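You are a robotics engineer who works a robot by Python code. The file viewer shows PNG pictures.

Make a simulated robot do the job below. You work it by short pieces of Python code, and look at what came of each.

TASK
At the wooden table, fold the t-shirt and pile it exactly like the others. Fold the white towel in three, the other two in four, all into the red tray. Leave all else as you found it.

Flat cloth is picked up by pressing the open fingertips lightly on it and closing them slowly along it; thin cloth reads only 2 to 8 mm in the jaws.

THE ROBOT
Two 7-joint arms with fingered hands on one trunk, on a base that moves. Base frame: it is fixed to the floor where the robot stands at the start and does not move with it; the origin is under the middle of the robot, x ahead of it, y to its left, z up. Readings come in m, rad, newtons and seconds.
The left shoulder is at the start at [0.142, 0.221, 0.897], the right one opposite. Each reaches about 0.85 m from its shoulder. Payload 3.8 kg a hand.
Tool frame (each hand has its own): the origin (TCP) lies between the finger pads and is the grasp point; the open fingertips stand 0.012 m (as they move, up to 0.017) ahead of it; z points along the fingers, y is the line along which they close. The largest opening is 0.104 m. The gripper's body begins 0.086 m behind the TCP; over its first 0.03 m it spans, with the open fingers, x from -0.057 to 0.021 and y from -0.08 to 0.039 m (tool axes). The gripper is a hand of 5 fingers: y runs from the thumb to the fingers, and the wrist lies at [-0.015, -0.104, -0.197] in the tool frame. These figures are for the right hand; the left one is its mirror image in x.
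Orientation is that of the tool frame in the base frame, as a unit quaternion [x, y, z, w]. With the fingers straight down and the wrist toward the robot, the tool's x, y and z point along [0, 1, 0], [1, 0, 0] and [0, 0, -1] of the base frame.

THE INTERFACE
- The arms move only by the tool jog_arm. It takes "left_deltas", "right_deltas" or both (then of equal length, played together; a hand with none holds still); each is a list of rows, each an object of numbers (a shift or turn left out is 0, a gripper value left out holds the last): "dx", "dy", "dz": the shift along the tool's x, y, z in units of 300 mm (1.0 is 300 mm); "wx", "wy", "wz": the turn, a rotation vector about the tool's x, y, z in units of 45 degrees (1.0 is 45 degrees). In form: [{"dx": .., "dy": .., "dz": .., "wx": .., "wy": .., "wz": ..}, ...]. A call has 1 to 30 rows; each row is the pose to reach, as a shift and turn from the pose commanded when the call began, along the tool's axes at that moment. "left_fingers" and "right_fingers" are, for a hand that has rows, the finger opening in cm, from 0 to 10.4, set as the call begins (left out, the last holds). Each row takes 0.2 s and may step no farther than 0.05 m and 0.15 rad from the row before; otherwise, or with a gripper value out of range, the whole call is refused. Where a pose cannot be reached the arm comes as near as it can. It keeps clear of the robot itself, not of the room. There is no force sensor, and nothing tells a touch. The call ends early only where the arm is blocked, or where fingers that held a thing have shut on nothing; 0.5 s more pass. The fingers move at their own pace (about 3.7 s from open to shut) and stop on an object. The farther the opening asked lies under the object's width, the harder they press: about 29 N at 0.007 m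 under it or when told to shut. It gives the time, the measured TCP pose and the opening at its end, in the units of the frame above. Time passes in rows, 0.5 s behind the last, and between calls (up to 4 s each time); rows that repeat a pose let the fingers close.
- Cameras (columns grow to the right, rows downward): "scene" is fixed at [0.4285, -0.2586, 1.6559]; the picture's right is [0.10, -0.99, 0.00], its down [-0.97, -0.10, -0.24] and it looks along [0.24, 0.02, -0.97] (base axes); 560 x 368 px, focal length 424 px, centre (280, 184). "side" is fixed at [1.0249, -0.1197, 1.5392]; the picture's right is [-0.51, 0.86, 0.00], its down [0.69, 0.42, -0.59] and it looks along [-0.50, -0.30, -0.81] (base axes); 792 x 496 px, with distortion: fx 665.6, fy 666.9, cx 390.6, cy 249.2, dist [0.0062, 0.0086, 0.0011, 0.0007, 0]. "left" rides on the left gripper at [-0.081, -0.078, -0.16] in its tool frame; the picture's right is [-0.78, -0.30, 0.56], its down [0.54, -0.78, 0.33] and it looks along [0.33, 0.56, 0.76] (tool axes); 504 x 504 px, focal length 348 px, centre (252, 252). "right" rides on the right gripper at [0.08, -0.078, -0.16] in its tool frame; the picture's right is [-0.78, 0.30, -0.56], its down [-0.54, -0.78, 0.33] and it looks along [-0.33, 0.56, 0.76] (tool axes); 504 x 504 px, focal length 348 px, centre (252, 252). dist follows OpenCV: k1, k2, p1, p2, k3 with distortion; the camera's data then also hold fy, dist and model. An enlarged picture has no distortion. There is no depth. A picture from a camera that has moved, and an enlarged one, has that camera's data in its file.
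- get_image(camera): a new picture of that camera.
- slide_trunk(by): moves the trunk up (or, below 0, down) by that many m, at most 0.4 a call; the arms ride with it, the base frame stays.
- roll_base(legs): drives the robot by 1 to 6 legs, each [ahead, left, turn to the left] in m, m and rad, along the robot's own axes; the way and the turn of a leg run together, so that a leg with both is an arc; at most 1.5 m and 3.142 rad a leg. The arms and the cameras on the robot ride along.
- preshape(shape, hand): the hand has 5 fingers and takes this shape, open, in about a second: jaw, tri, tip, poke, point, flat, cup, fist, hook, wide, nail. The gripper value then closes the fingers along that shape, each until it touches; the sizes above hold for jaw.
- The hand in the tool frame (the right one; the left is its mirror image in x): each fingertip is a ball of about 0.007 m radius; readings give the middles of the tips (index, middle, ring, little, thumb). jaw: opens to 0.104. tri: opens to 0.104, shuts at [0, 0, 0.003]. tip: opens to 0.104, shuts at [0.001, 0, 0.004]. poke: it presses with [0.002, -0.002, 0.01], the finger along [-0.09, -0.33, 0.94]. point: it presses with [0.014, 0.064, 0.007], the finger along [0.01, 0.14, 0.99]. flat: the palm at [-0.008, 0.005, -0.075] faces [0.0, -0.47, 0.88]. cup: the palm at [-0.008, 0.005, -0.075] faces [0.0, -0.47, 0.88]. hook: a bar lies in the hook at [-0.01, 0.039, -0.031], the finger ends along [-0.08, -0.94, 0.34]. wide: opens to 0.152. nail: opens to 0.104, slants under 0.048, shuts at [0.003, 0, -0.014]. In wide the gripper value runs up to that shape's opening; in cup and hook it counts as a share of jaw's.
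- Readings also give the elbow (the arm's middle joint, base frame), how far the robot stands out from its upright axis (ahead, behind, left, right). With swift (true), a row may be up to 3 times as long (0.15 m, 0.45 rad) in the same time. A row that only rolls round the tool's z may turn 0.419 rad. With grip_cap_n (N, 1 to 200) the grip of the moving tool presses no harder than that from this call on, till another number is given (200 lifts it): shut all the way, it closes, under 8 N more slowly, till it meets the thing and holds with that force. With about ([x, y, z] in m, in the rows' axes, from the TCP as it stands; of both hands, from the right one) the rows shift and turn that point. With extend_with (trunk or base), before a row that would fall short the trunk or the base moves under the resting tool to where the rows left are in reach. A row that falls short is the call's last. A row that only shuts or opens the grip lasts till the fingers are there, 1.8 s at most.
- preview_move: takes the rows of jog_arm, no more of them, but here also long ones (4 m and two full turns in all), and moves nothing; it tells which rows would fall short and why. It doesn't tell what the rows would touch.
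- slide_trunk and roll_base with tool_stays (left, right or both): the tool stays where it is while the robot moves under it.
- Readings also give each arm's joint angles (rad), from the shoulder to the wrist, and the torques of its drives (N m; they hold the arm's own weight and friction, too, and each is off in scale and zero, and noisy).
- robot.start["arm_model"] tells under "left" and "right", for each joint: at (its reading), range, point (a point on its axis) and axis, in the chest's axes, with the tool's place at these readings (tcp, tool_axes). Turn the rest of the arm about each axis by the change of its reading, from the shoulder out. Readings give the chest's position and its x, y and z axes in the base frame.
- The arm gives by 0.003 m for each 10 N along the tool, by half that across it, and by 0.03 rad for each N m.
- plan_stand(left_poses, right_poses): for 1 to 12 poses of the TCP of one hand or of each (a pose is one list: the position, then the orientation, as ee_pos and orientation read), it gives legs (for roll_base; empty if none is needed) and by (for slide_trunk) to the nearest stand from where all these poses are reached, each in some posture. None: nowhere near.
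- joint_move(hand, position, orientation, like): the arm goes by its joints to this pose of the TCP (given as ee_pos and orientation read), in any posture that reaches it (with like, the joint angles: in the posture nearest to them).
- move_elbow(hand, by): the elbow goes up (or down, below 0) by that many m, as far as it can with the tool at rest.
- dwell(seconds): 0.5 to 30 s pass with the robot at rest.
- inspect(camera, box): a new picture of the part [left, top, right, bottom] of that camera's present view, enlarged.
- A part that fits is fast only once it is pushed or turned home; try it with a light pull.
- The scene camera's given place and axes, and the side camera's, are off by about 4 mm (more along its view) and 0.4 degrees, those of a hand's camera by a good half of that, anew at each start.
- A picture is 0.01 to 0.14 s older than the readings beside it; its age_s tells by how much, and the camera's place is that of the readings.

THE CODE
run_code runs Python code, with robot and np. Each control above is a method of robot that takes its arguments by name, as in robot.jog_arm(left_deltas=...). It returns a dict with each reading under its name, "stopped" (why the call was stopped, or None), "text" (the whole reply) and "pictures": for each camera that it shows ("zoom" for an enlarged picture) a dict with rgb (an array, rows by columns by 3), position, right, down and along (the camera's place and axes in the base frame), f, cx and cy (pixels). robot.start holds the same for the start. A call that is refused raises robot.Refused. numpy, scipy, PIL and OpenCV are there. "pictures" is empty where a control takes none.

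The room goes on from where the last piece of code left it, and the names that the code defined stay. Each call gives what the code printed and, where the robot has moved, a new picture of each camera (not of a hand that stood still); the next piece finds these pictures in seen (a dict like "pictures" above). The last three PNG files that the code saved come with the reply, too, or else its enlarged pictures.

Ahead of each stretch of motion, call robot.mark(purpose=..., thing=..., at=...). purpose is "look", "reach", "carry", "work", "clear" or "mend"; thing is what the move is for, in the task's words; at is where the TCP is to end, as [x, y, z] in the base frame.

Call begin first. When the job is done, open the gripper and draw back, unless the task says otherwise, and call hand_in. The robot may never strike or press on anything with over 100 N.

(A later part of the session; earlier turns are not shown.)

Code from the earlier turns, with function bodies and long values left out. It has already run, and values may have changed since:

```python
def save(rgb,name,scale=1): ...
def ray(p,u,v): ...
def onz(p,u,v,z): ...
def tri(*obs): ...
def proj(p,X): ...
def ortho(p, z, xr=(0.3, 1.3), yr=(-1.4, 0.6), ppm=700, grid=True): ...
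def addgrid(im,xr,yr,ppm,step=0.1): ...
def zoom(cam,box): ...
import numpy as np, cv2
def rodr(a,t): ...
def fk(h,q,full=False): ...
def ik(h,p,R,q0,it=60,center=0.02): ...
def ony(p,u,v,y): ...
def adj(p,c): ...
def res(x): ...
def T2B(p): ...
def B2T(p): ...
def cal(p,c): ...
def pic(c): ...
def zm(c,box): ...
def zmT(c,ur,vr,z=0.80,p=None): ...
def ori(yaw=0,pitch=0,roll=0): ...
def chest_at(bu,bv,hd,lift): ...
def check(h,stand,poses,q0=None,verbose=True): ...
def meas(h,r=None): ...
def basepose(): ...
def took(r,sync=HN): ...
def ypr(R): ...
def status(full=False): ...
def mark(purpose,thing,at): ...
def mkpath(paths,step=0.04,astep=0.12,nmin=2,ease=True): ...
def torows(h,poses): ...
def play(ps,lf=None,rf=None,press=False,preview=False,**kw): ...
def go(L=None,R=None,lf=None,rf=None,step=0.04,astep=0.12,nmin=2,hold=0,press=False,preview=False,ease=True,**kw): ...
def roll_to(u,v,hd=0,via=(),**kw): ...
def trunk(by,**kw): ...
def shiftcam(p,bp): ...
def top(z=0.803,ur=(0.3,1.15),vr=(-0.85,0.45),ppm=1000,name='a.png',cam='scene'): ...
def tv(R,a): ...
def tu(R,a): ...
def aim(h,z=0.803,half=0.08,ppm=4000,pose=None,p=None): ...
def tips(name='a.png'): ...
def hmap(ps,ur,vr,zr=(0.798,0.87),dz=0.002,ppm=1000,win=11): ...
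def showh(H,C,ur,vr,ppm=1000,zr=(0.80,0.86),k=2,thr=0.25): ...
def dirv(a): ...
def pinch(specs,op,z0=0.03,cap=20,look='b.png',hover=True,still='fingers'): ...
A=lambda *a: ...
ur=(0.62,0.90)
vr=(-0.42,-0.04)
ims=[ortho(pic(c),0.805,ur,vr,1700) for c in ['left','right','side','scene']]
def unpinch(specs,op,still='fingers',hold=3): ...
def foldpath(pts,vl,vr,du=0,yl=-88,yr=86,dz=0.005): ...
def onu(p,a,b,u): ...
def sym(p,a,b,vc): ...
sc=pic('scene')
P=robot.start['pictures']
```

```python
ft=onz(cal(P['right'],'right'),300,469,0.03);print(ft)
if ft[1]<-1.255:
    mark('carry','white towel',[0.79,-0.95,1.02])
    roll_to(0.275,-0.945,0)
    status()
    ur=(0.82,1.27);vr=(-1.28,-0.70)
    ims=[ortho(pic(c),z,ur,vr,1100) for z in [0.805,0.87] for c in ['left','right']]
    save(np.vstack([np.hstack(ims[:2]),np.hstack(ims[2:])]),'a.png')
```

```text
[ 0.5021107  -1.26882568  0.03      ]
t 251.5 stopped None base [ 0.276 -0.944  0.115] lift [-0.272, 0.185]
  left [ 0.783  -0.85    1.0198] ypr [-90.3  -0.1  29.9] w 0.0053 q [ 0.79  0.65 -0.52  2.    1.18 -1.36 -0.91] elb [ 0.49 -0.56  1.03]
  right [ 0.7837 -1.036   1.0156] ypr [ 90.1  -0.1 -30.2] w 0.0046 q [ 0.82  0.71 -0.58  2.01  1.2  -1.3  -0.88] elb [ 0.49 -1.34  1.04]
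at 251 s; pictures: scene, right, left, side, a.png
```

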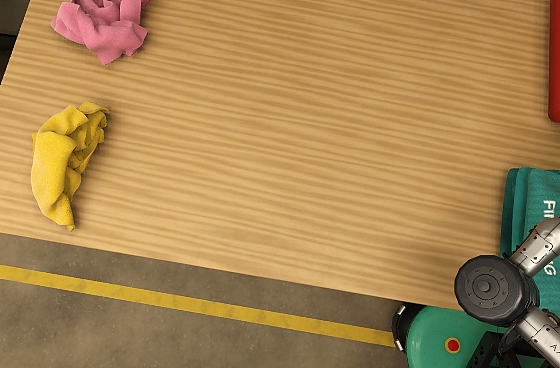

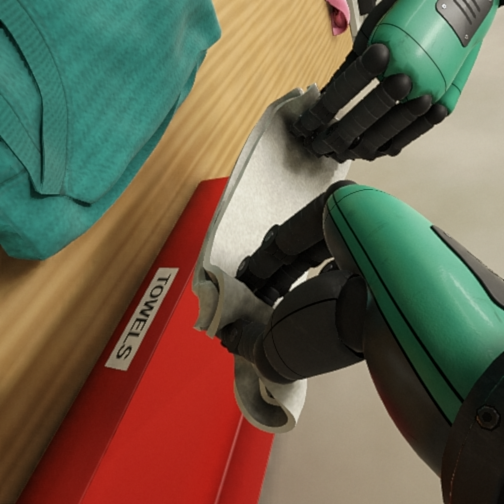

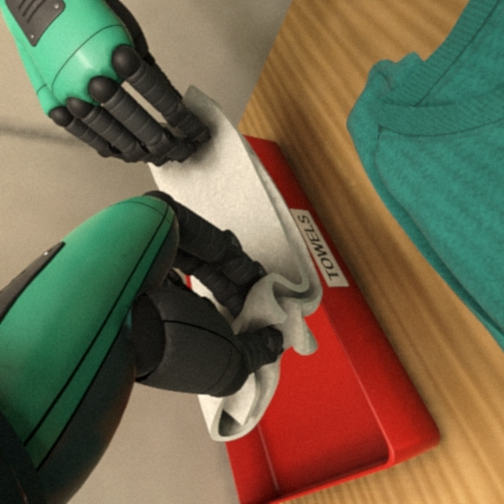

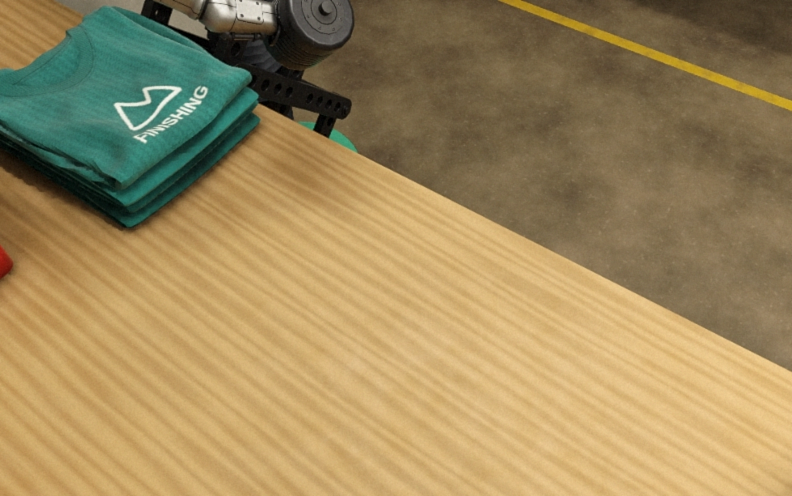

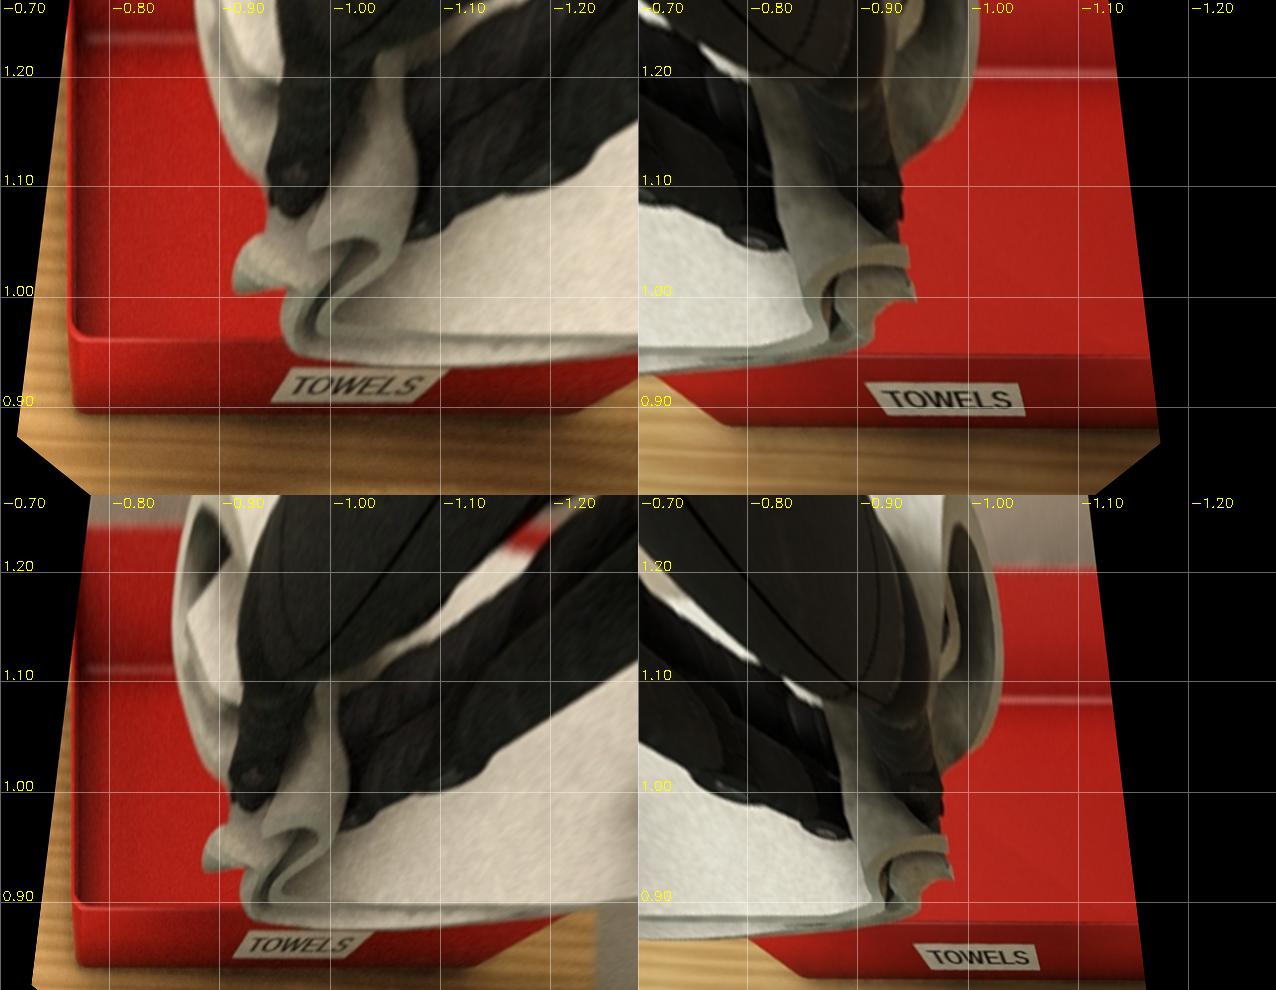

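```python
mark('carry','white towel',[1.075,-0.975,0.855])
RL=tv(ori(-88,0),-35);RR=tv(ori(88,0),-35)
Lw=[(A(0.99,-0.880,1.0),RL)];Rw=[(A(0.99,-1.067,0.996),RR)]
r=go(L=Lw,R=Rw,preview=True)
if 'every row' in r['text']:
    go(L=Lw,R=Rw,step=0.035)
    trunk(-0.08);status()
    for u in [1.08,1.07,1.06,1.05]:
        Lw=[(A(u-0.03,-0.880,0.89),RL),(A(u,-0.880,0.858),RL)];Rw=[(A(u-0.03,-1.067,0.886),RR),(A(u,-1.067,0.854),RR)]
        r=go(L=Lw,R=Rw,preview=True)
        if 'every row' in r['text']: break
    print(u)
```

```text
preview 7 rows: every row is in reach
left fingertips at the last pose, as now bent (base frame): [[0.94, -0.942, 0.993], [0.954, -0.942, 1.003], [0.966, -0.937, 1.015], [0.971, -0.937, 1.035], [0.946, -0.92, 0.998]]
right fingertips at the last pose, as now bent (base frame): [[0.932, -1.106, 0.991], [0.945, -1.107, 1.0], [0.957, -1.114, 1.012], [0.961, -1.115, 1.031], [0.935, -1.129, 0.995]]
t 255.1 stopped None base [ 0.276 -0.944  0.115] lift [-0.192, 0.265]
  left [ 0.989  -0.88    0.9228] ypr [-88.7   1.1  35. ] w 0.0053 q [ 1.18  0.22 -0.51  1.17  1.01 -1.23 -1.34] elb [ 0.6  -0.67  0.98]
  right [ 0.9898 -1.0662  0.9185] ypr [ 88.2   1.2 -35. ] w 0.0046 q [ 1.15  0.34 -0.46  1.2   1.1  -1.25 -1.41] elb [ 0.59 -1.25  0.97]
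preview 5 rows: left hand would fall short: row 4, 5 (row 4: the arm is stretched; short by 0.019 m and 0.0 rad; the last pose is in reach with the trunk moved by -0.05 m; with extend_with the robot looks for a place from which the rows are in reach)
right hand would fall short: row 4, 5 (row 4: the arm is stretched; short by 0.014 m and 0.0 rad; the last pose is in reach with the trunk moved by -0.15 m; with extend_with the robot looks for a place from which the rows are in reach)
left fingertips at the last pose, as now bent (base frame): [[1.031, -0.946, 0.849], [1.045, -0.946, 0.858], [1.057, -0.941, 0.87], [1.062, -0.941, 0.89], [1.037, -0.924, 0.854]]
right fingertips at the last pose, as now bent (base frame): [[1.022, -1.112, 0.846], [1.035, -1.112, 0.855], [1.047, -1.119, 0.867], [1.051, -1.12, 0.887], [1.025, -1.134, 0.85]]
preview 4 rows: left hand would fall short: row 3, 4 (row 3: the arm is stretched; short by 0.004 m and 0.0 rad; the last pose is in reach with the trunk moved by -0.15 m; with extend_with the robot looks for a place from which the rows are in reach)
right hand would fall short: row 4 (row 4: the arm is stretched; short by 0.012 m and 0.0 rad; the last pose is in reach with the trunk moved by -0.15 m; with extend_with the robot looks for a place from which the rows are in reach)
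left fingertips at the last pose, as now bent (base frame): [[1.021, -0.946, 0.849], [1.035, -0.946, 0.858], [1.047, -0.941, 0.87], [1.052, -0.94, 0.89], [1.027, -0.924, 0.854]]
right fingertips at the last pose, as now bent (base frame): [[1.012, -1.111, 0.846], [1.025, -1.111, 0.855], [1.037, -1.119, 0.867], [1.041, -1.119, 0.886], [1.015, -1.134, 0.85]]
preview 4 rows: left hand would fall short: row 4 (row 4: the arm is stretched; short by 0.003 m and 0.0 rad; the last pose is in reach with the trunk moved by -0.1 m; with extend_with the robot looks for a place from which the rows are in reach)
left fingertips at the last pose, as now bent (base frame): [[1.011, -0.945, 0.849], [1.025, -0.945, 0.858], [1.037, -0.94, 0.87], [1.042, -0.94, 0.89], [1.017, -0.923, 0.854]]
right fingertips at the last pose, as now bent (base frame): [[1.002, -1.111, 0.846], [1.015, -1.111, 0.855], [1.027, -1.118, 0.867], [1.031, -1.119, 0.887], [1.005, -1.133, 0.85]]
preview 4 rows: every row is in reach
left fingertips at the last pose, as now bent (base frame): [[1.001, -0.945, 0.849], [1.015, -0.945, 0.858], [1.027, -0.94, 0.87], [1.032, -0.94, 0.89], [1.007, -0.923, 0.854]]
right fingertips at the last pose, as now bent (base frame): [[0.992, -1.11, 0.846], [1.005, -1.11, 0.855], [1.017, -1.118, 0.867], [1.021, -1.118, 0.886], [0.995, -1.133, 0.85]]
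1.05
at 255 s; pictures: scene, right, left, side
```

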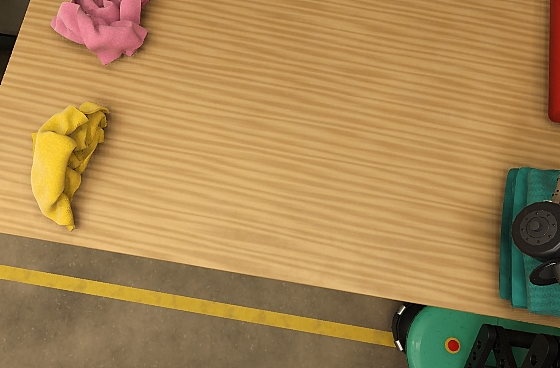

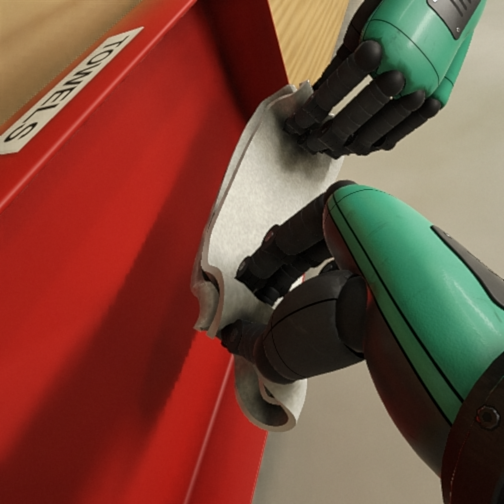

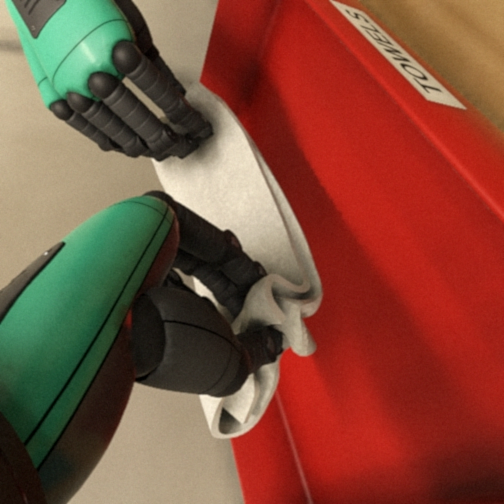

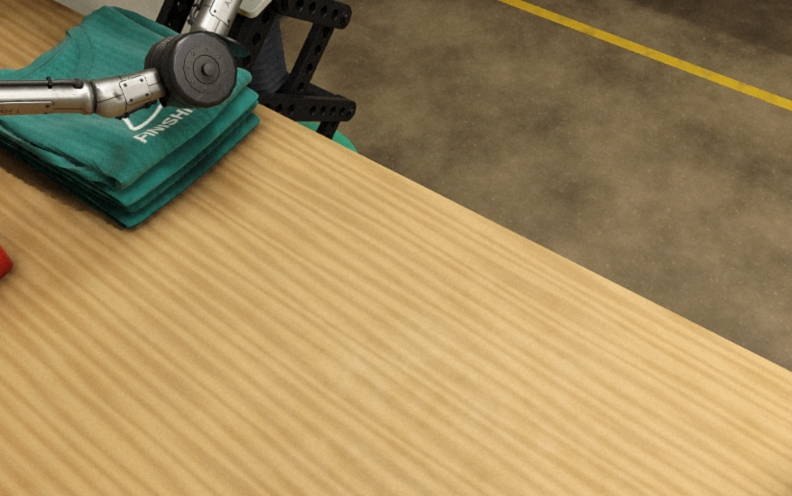

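```python
RL=tv(ori(-79,0),-40);RR=tv(ori(79,0),-40)
for u in [1.085,1.078,1.07,1.06]:
    Lw=[(A(u-0.03,-0.880,0.888),RL),(A(u,-0.880,0.858),RL)];Rw=[(A(u-0.03,-1.068,0.884),RR),(A(u,-1.068,0.854),RR)]
    r=go(L=Lw+[(A(u,-0.855,0.86),RL)],R=Rw+[(A(u,-1.093,0.856),RR)],preview=True)
    if 'every row' in r['text']: break
print(u)
go(L=Lw,R=Rw,step=0.025);status()
mark('clear','white towel',[u,-0.975,0.89])
go(L=[(A(u,-0.855,0.860),RL)],R=[(A(u,-1.093,0.856),RR)],lf=4.5,rf=4.5,nmin=7,ease=False,hold=1)
status()
```

```text
preview 5 rows: left hand would fall short: row 4 (row 4: the arm is stretched; short by 0.003 m and 0.0 rad; another posture of the arm reaches the last pose; with extend_with the robot looks for a place from which the rows are in reach)
left fingertips at the last pose, as now bent (base frame): [[1.039, -0.922, 0.852], [1.052, -0.92, 0.862], [1.062, -0.912, 0.875], [1.066, -0.909, 0.894], [1.042, -0.899, 0.855]]
right fingertips at the last pose, as now bent (base frame): [[1.027, -1.137, 0.849], [1.039, -1.14, 0.859], [1.049, -1.15, 0.871], [1.052, -1.153, 0.891], [1.028, -1.16, 0.851]]
preview 5 rows: every row is in reach
left fingertips at the last pose, as now bent (base frame): [[1.032, -0.922, 0.852], [1.045, -0.919, 0.862], [1.055, -0.912, 0.875], [1.058, -0.909, 0.894], [1.035, -0.899, 0.855]]
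right fingertips at the last pose, as now bent (base frame): [[1.02, -1.137, 0.849], [1.032, -1.14, 0.859], [1.042, -1.149, 0.871], [1.045, -1.152, 0.891], [1.021, -1.16, 0.851]]
1.078
t 257.0 stopped None base [ 0.276 -0.944  0.115] lift [-0.192, 0.265]
  left [ 1.078  -0.881   0.8553] ypr [-81.5   7.   39.2] w 0.0053 q [ 1.39 -0.01 -0.41  0.39  1.12 -0.82 -1.77] elb [ 0.62 -0.73  1.03]
  right [ 1.0775 -1.0675  0.8511] ypr [ 81.9   7.  -39.4] w 0.0044 q [ 1.34  0.12 -0.39  0.48  1.18 -0.9  -1.83] elb [ 0.62 -1.19  1.02]
t 258.8 stopped None base [ 0.276 -0.944  0.115] lift [-0.192, 0.265]
  left [ 1.0791 -0.8531  0.8595] ypr [-81.3   6.9  39.8] w 0.0462 q [ 1.36  0.05 -0.4   0.48  1.12 -0.86 -1.76] elb [ 0.62 -0.72  1.02]
  right [ 1.0787 -1.094   0.8566] ypr [ 81.2   7.1 -39.5] w 0.0449 q [ 1.34  0.16 -0.37  0.5   1.19 -0.92 -1.84] elb [ 0.62 -1.2   1.02]
at 259 s; pictures: scene, right, left, side
```

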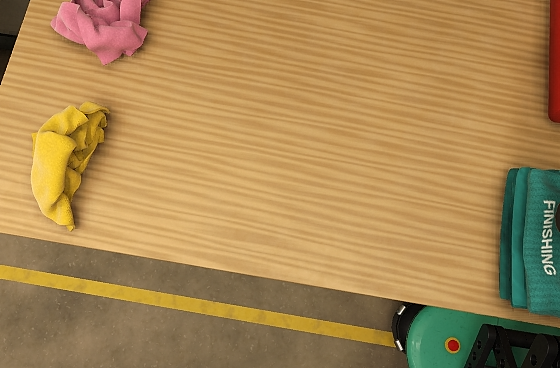

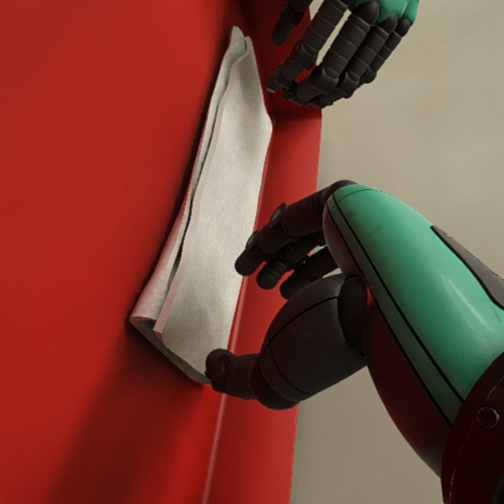

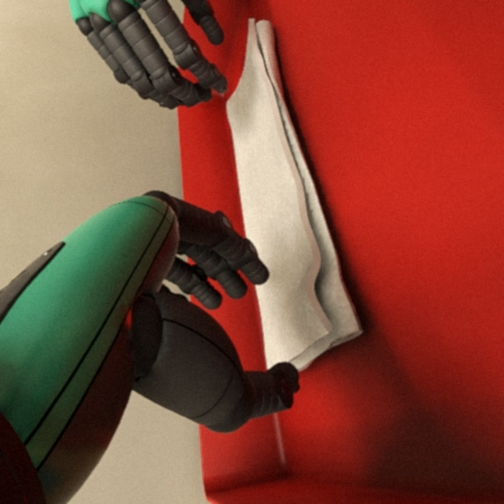

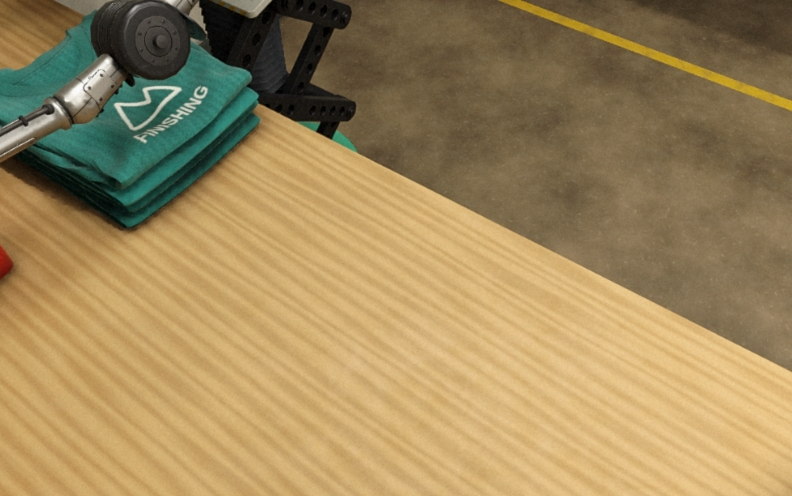

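```python
ur=(0.90,1.25);vr=(-1.22,-0.74)
ims=[ortho(pic(c),0.812,ur,vr,1400) for c in ['left','right']]
save(np.hstack(ims),'a.png')
pl_,pr_=pic('left'),pic('right')
print(tri((pl_,362,333),(pr_,234,26)),tri((pl_,270,21),(pr_,130,319)))
```

```text
(array([ 1.0602, -0.8379,  0.8144]), [0.0022, 0.0022]) (array([ 1.0526, -1.111 ,  0.8133]), [0.0057, 0.0057])
at 259 s; pictures: a.png
```

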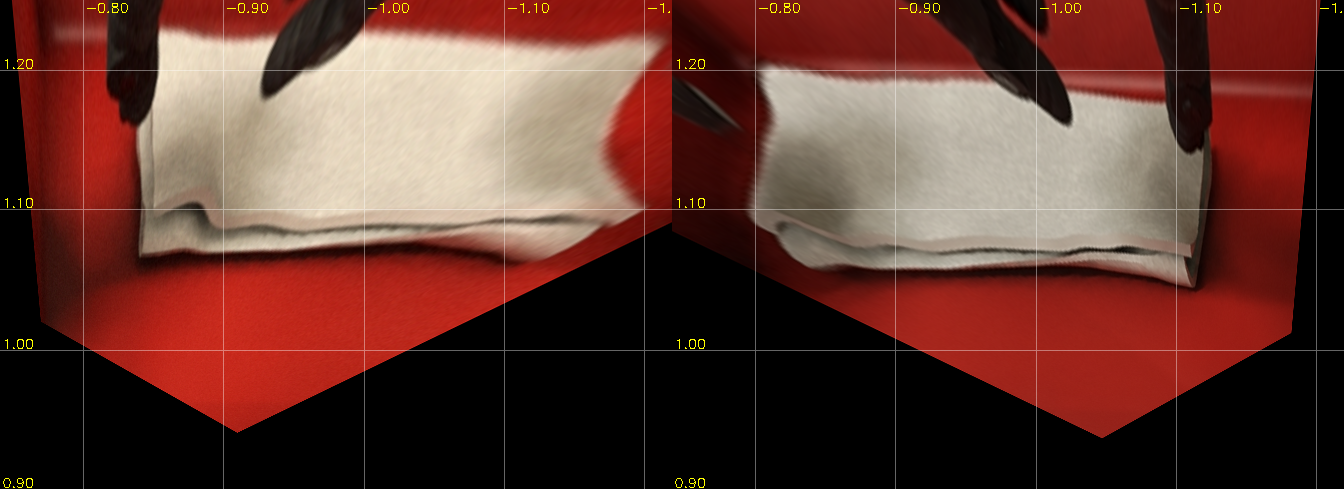

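```python
zy=zm('scene',[10,85,150,245]);save(zy['rgb'],'a.png',1.6)
zp=zm('scene',[35,0,175,92]);save(zp['rgb'],'b.png',1.8)
im=ortho(zy,0.815,(0.45,0.82),(0.10,0.40),2600);save(im,'c.png')
print(zy['rgb'].shape)
```

```text
(368, 560, 3)
at 259 s; pictures: a.png, b.png, c.png
```

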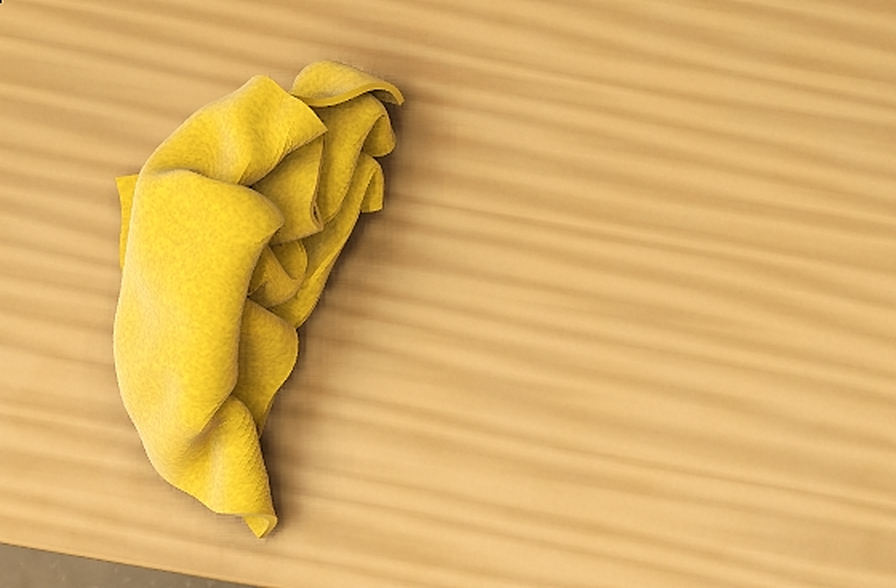

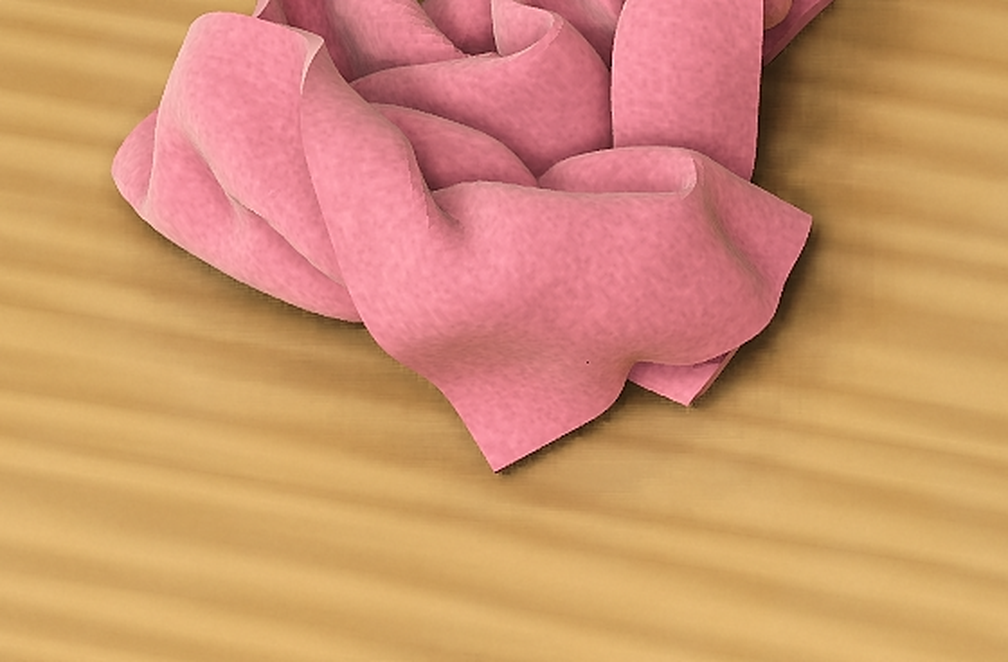

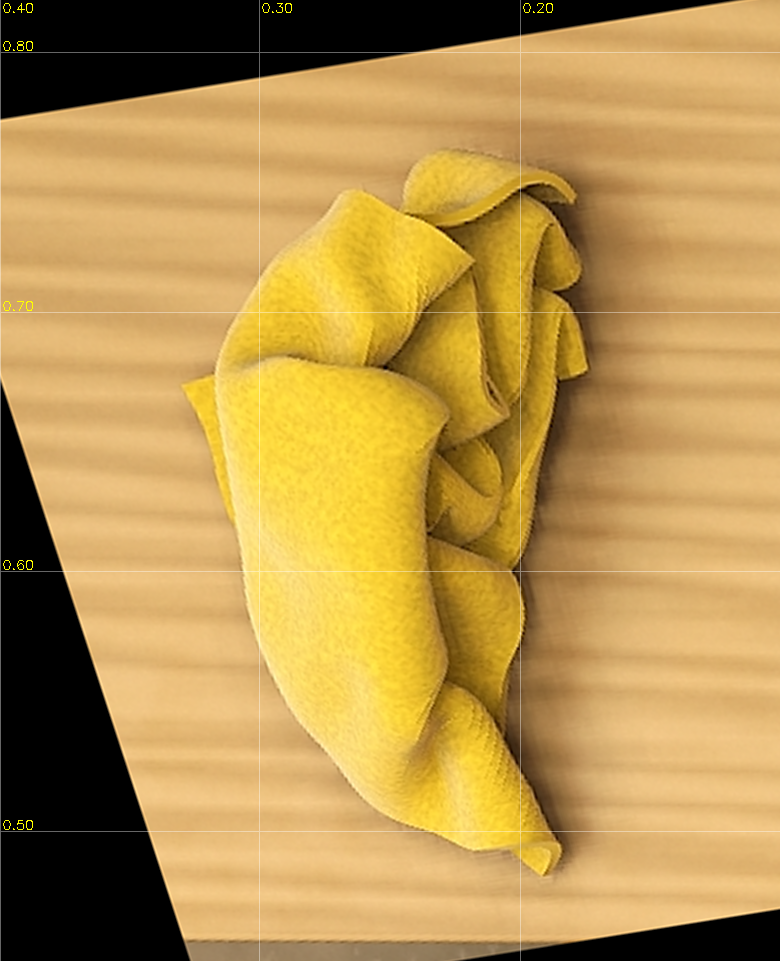

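```python
mark('clear','white towel',[0.72,-0.70,0.98])
Lw=[(A(1.04,-0.85,0.93),tv(ori(-75,0),-35)),(A(0.88,-0.78,0.98),tv(ori(-62,0),-15)),(A(0.665,-0.64,0.975),ori(-51))]
Rw=[(A(1.04,-1.095,0.93),tv(ori(75,0),-35)),(A(0.90,-1.14,0.985),tv(ori(62,0),-20)),(A(0.78,-1.20,0.99),tv(ori(50),-10))]
r=go(L=Lw,R=Rw,preview=True)
if 'every row' in r['text']:
    go(L=Lw,R=Rw,step=0.045)
    trunk(0.08)
    mark('reach','yellow towel',[0.55,0.16,1.05])
    roll_to(0.15,-0.14,0)
    status()
```

```text
preview 15 rows: every row is in reach
left fingertips at the last pose, as now bent (base frame): [[0.643, -0.702, 0.971], [0.657, -0.692, 0.971], [0.671, -0.683, 0.975], [0.684, -0.674, 0.987], [0.613, -0.65, 0.972]]
right fingertips at the last pose, as now bent (base frame): [[0.732, -1.213, 0.988], [0.745, -1.224, 0.991], [0.755, -1.235, 0.997], [0.766, -1.244, 1.011], [0.695, -1.261, 0.983]]
t 269.0 stopped None base [ 0.148 -0.132  0.   ] lift [-0.272, 0.184]
  left [0.5376 0.1645 1.0554] ypr [-51.    0.1  -0. ] w 0.0462 q [ 0.22  1.02  0.34  2.15  1.57 -1.64 -0.36] elb [0.23 0.34 1.06]
  right [ 0.651  -0.3956  1.0693] ypr [50.4  6.5 -7.6] w 0.0449 q [ 0.68  0.9  -0.14  1.94  1.33 -1.49 -0.38] elb [ 0.31 -0.58  1.06]
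at 269 s; pictures: scene, right, left, side
```

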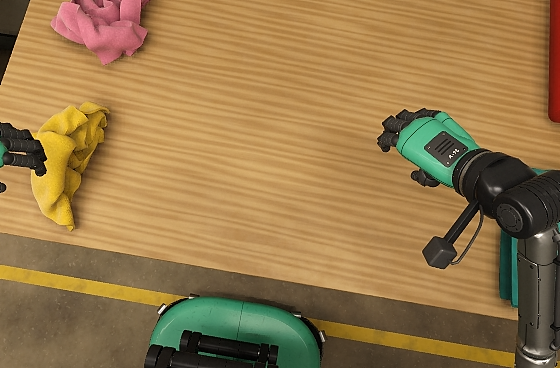

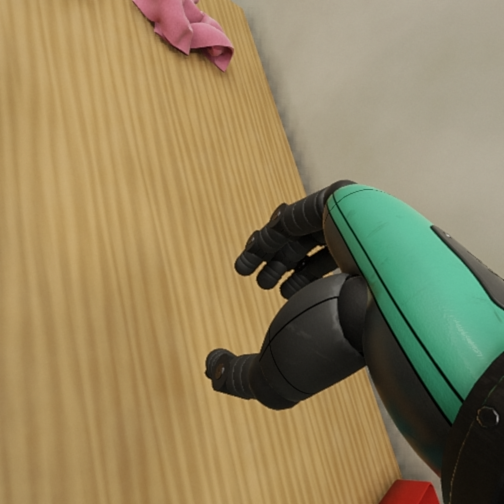

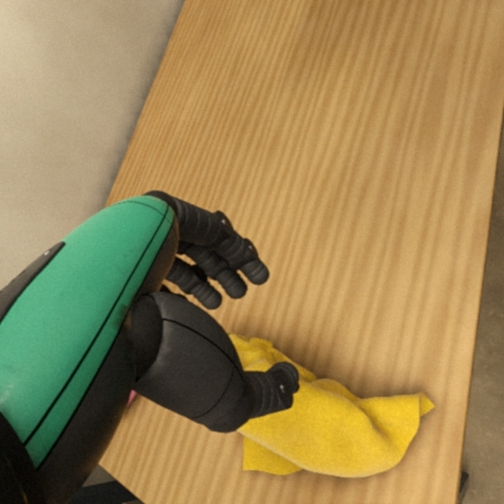

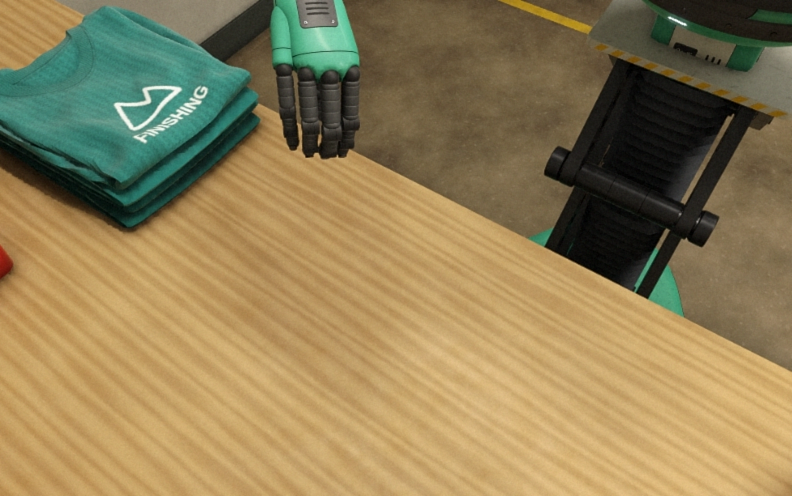

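```python
pA=zm('left',[330,350,470,490])
RL=ori(-51,2)
Lw=[(A(0.51,0.205,0.885),RL)]
r=go(L=Lw+[(A(0.503,0.205,0.82),RL)],preview=True)
if 'every row' in r['text']:
    go(L=Lw,step=0.04);status()
    pB=zm('left',[200,270,434,504])
    save(np.hstack([pA['rgb'],pB['rgb']]),'a.png',1.4)
    save(aim('left',0.812,0.07,5000),'b.png')
```

```text
preview 8 rows: every row is in reach
left fingertips at the last pose, as now bent (base frame): [[0.526, 0.151, 0.817], [0.54, 0.161, 0.817], [0.554, 0.17, 0.821], [0.566, 0.179, 0.833], [0.496, 0.203, 0.816]]
t 270.6 stopped None base [ 0.148 -0.132  0.   ] lift [-0.272, 0.184]
  left [0.5101 0.2058 0.8843] ypr [-51.    2.    0.2] w 0.0462 q [-0.26  0.7   0.49  2.09  1.34 -1.46 -0.82] elb [0.14 0.28 0.99]
  right [ 0.6509 -0.3951  1.0694] ypr [50.4  6.5 -7.7] w 0.0449 q [ 0.68  0.9  -0.14  1.94  1.33 -1.49 -0.38] elb [ 0.31 -0.58  1.06]
at 271 s; pictures: scene, left, side, a.png, b.png
```

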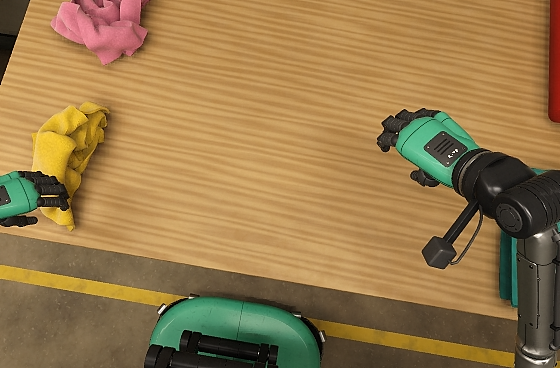

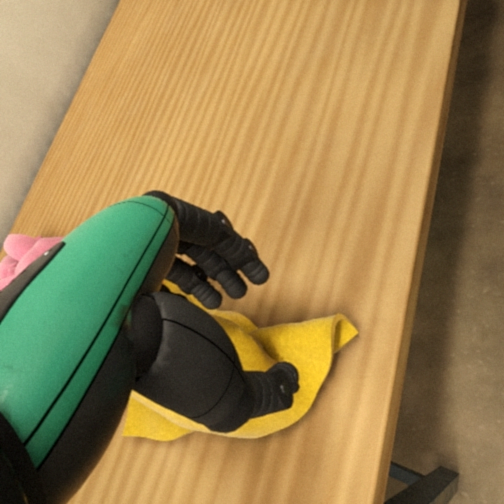

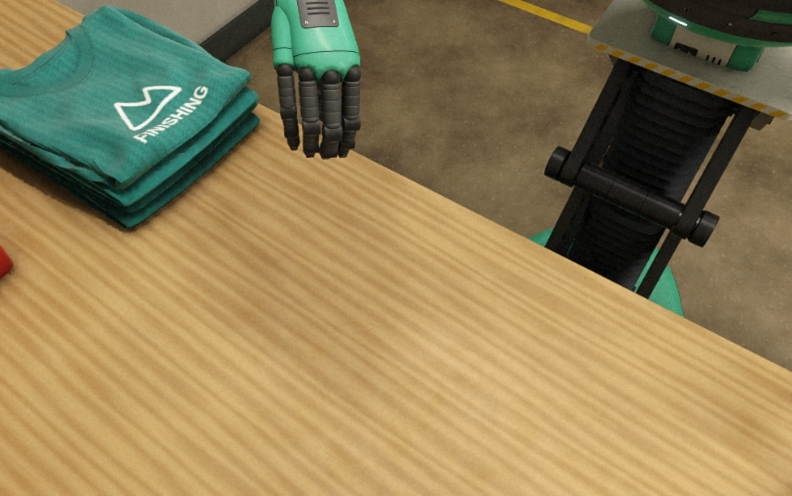

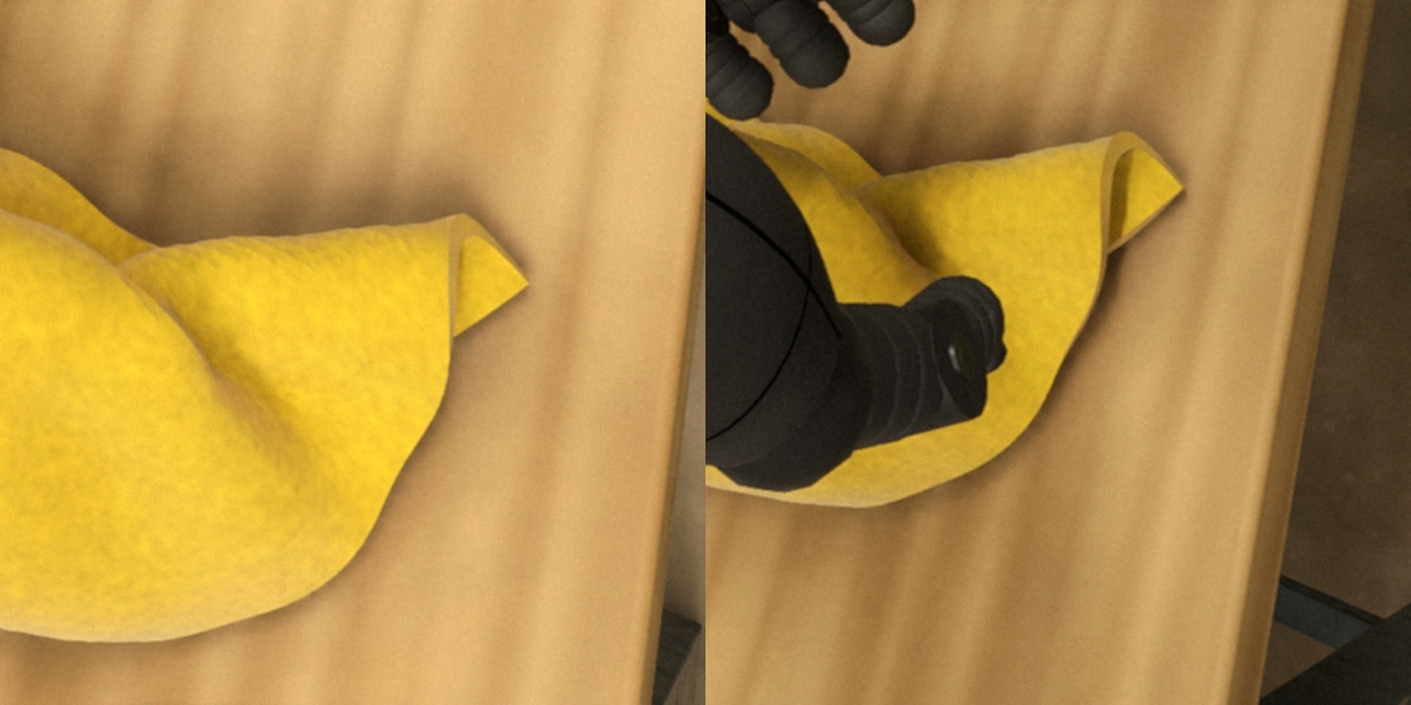

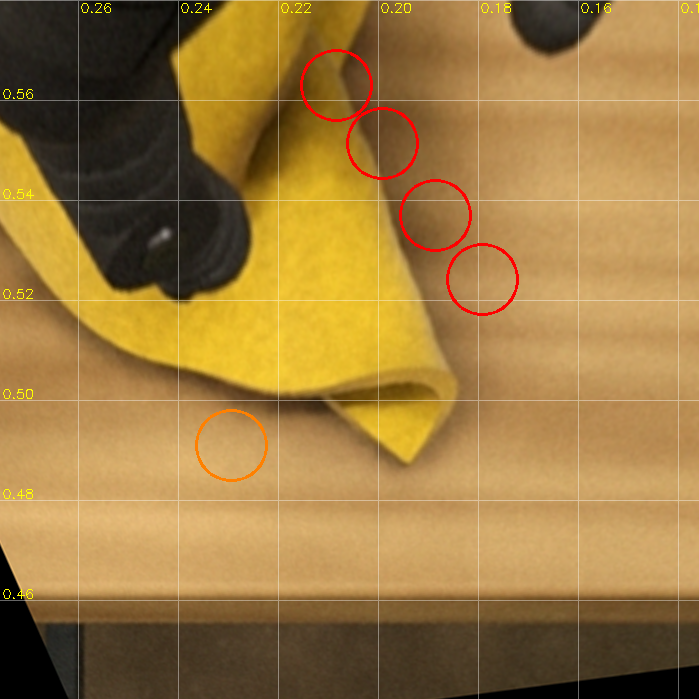

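```python
RL=ori(-70,1)
mark('reach','yellow towel',[0.518,0.198,0.82])
sp={'left':(A(0.517,0.197,0.8150),RL)}
pinch(sp,4.0,z0=0.03,still='thumb')
status(True);save(zm('left',[150,200,400,450])['rgb'],'a.png',1.5)
```

```text
off left [-0.     -0.0008  0.0034] 0.004
  off left [-0.0002 -0.0016  0.0033] 0.004
left w 0.0 tips y [0.0052, 0.0074, 0.0001, 0.002, -0.0131]
t 274.2 stopped None base [ 0.148 -0.132  0.   ] lift [-0.272, 0.184]
  left [0.5107 0.2123 0.8183] ypr [-70.1   1.1   0.2] w 0.0 q [-0.17  0.76  0.29  1.84  1.43 -1.48 -1.23] elb [0.16 0.29 0.99]
    tips [[-0.0063, 0.0052, 0.0052], [0.0124, 0.0074, 0.0056], [0.0278, 0.0001, 0.0005], [0.0427, 0.002, -0.0129], [0.0005, -0.0131, 0.0037]] tq [3.56, 6.35, 5.41, 2.71, -0.1, -0.13, 0.2]
  right [ 0.6505 -0.3952  1.0693] ypr [50.4  6.5 -7.6] w 0.0449 q [ 0.68  0.9  -0.14  1.94  1.33 -1.49 -0.38] elb [ 0.31 -0.58  1.06]
    tips [[0.0058, 0.0301, 0.0042], [-0.0111, 0.0305, 0.0039], [-0.0271, 0.0297, 0.0004], [-0.0429, 0.0322, -0.013], [-0.0002, -0.0307, 0.0031]] tq [9.2, 4.52, 4.57, 2.7, 0.2, 0.59, -0.01]
at 274 s; pictures: scene, left, side, b.png, a.png
```

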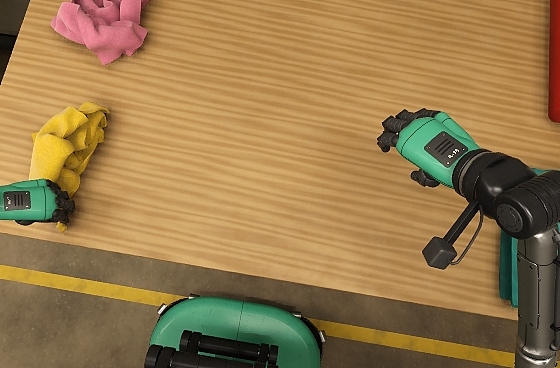

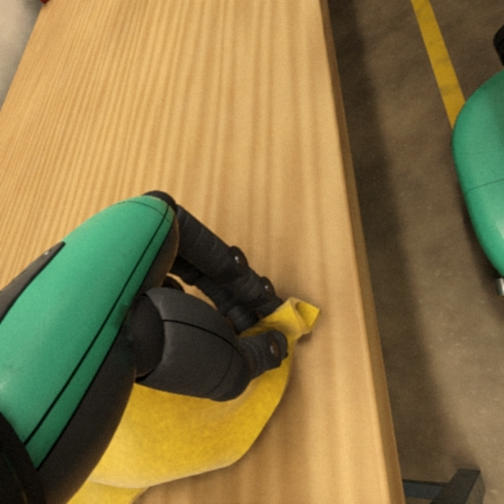

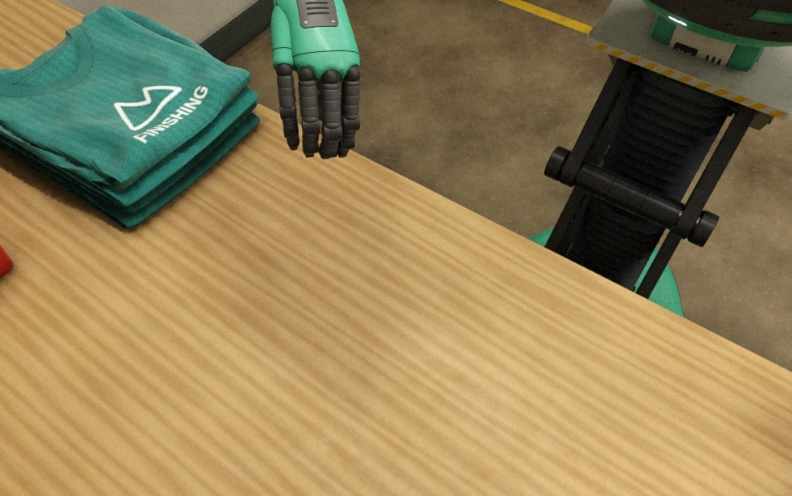

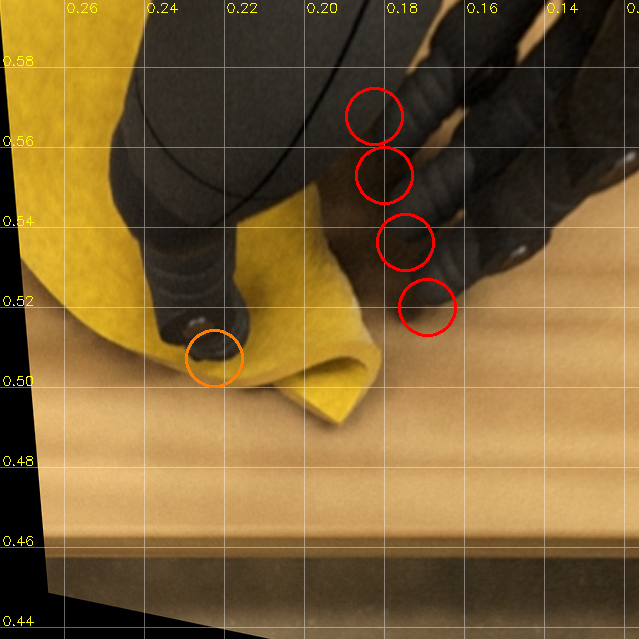

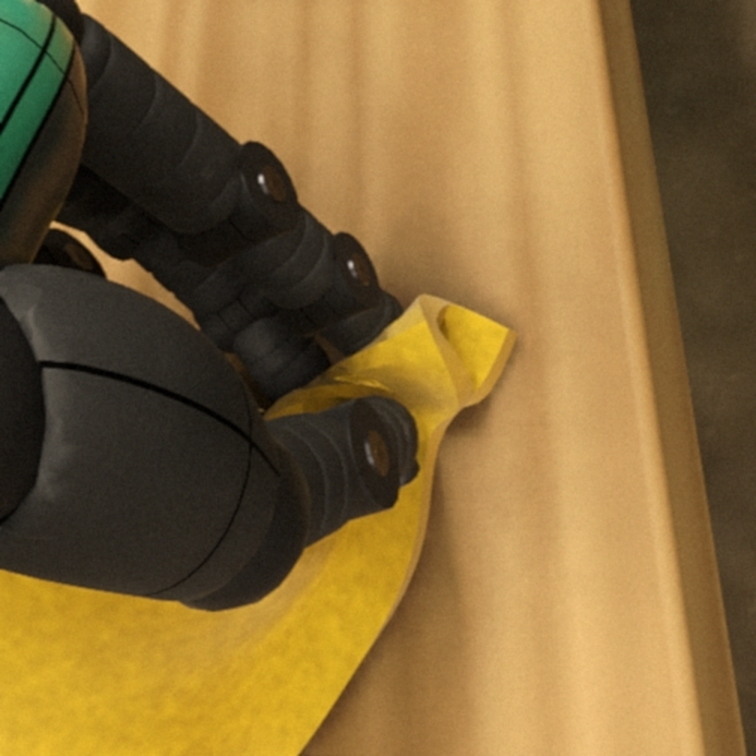

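```python
mark('carry','yellow towel',[0.68,-0.10,1.25])
RL=ori(-70,12)
Lw=[(A(0.535,0.215,0.88),ori(-70,3)),(A(0.61,0.14,1.02),ori(-70,8)),(A(0.68,-0.10,1.10),RL)]
r=go(L=Lw,preview=True)
if 'every row' in r['text']:
    go(L=Lw,step=0.04);trunk(0.15);status()
```

```text
preview 15 rows: every row is in reach
left fingertips at the last pose, as now bent (base frame): [[0.667, -0.142, 1.098], [0.687, -0.138, 1.097], [0.701, -0.127, 1.101], [0.715, -0.122, 1.113], [0.671, -0.124, 1.096]]
t 280.5 stopped None base [ 0.148 -0.132  0.   ] lift [-0.422, 0.034]
  left [ 0.6808 -0.0997  1.2496] ypr [-70.2  12.2   0.2] w 0.0 q [ 1.02  0.35 -0.5   1.52  1.28 -1.51 -0.48] elb [0.41 0.17 1.23]
  right [ 0.6514 -0.3954  1.218 ] ypr [50.3  6.5 -7.5] w 0.0449 q [ 0.69  0.9  -0.25  1.84  1.33 -1.43 -0.42] elb [ 0.3  -0.58  1.23]
at 281 s; pictures: scene, right, left, side
```

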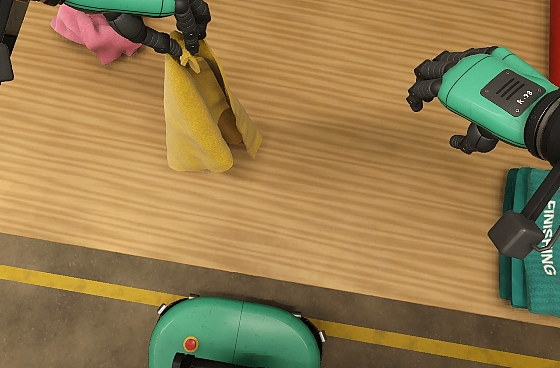

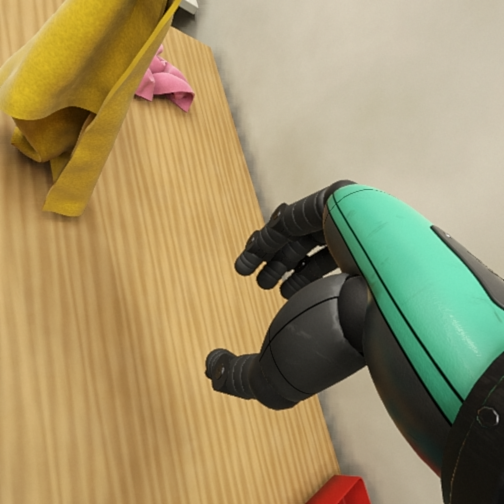

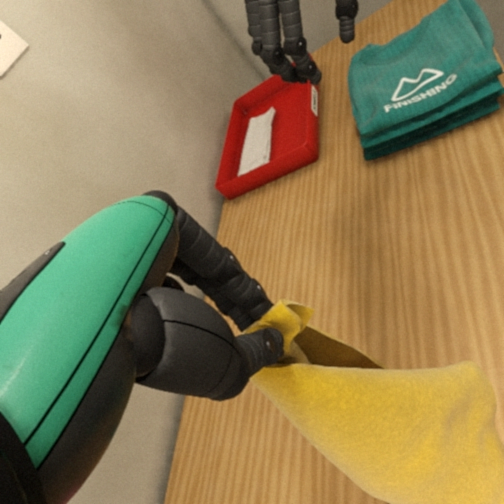

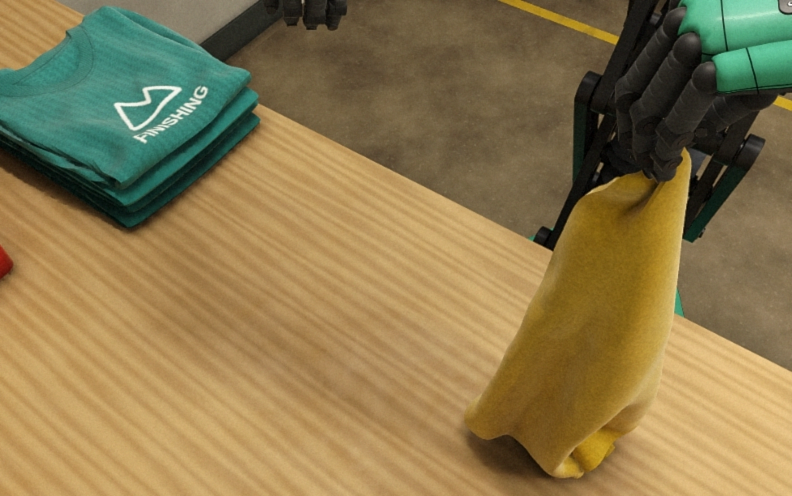

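```python
zs=zm('scene',[130,20,310,190]);zd=zm('side',[420,130,740,496]);zr=zm('right',[0,0,230,230])
save(zs['rgb'],'a.png',2);save(zd['rgb'],'b.png',1.6);save(zr['rgb'],'c.png',1.8)
```

```text
at 284 s; pictures: a.png, b.png, c.png
```

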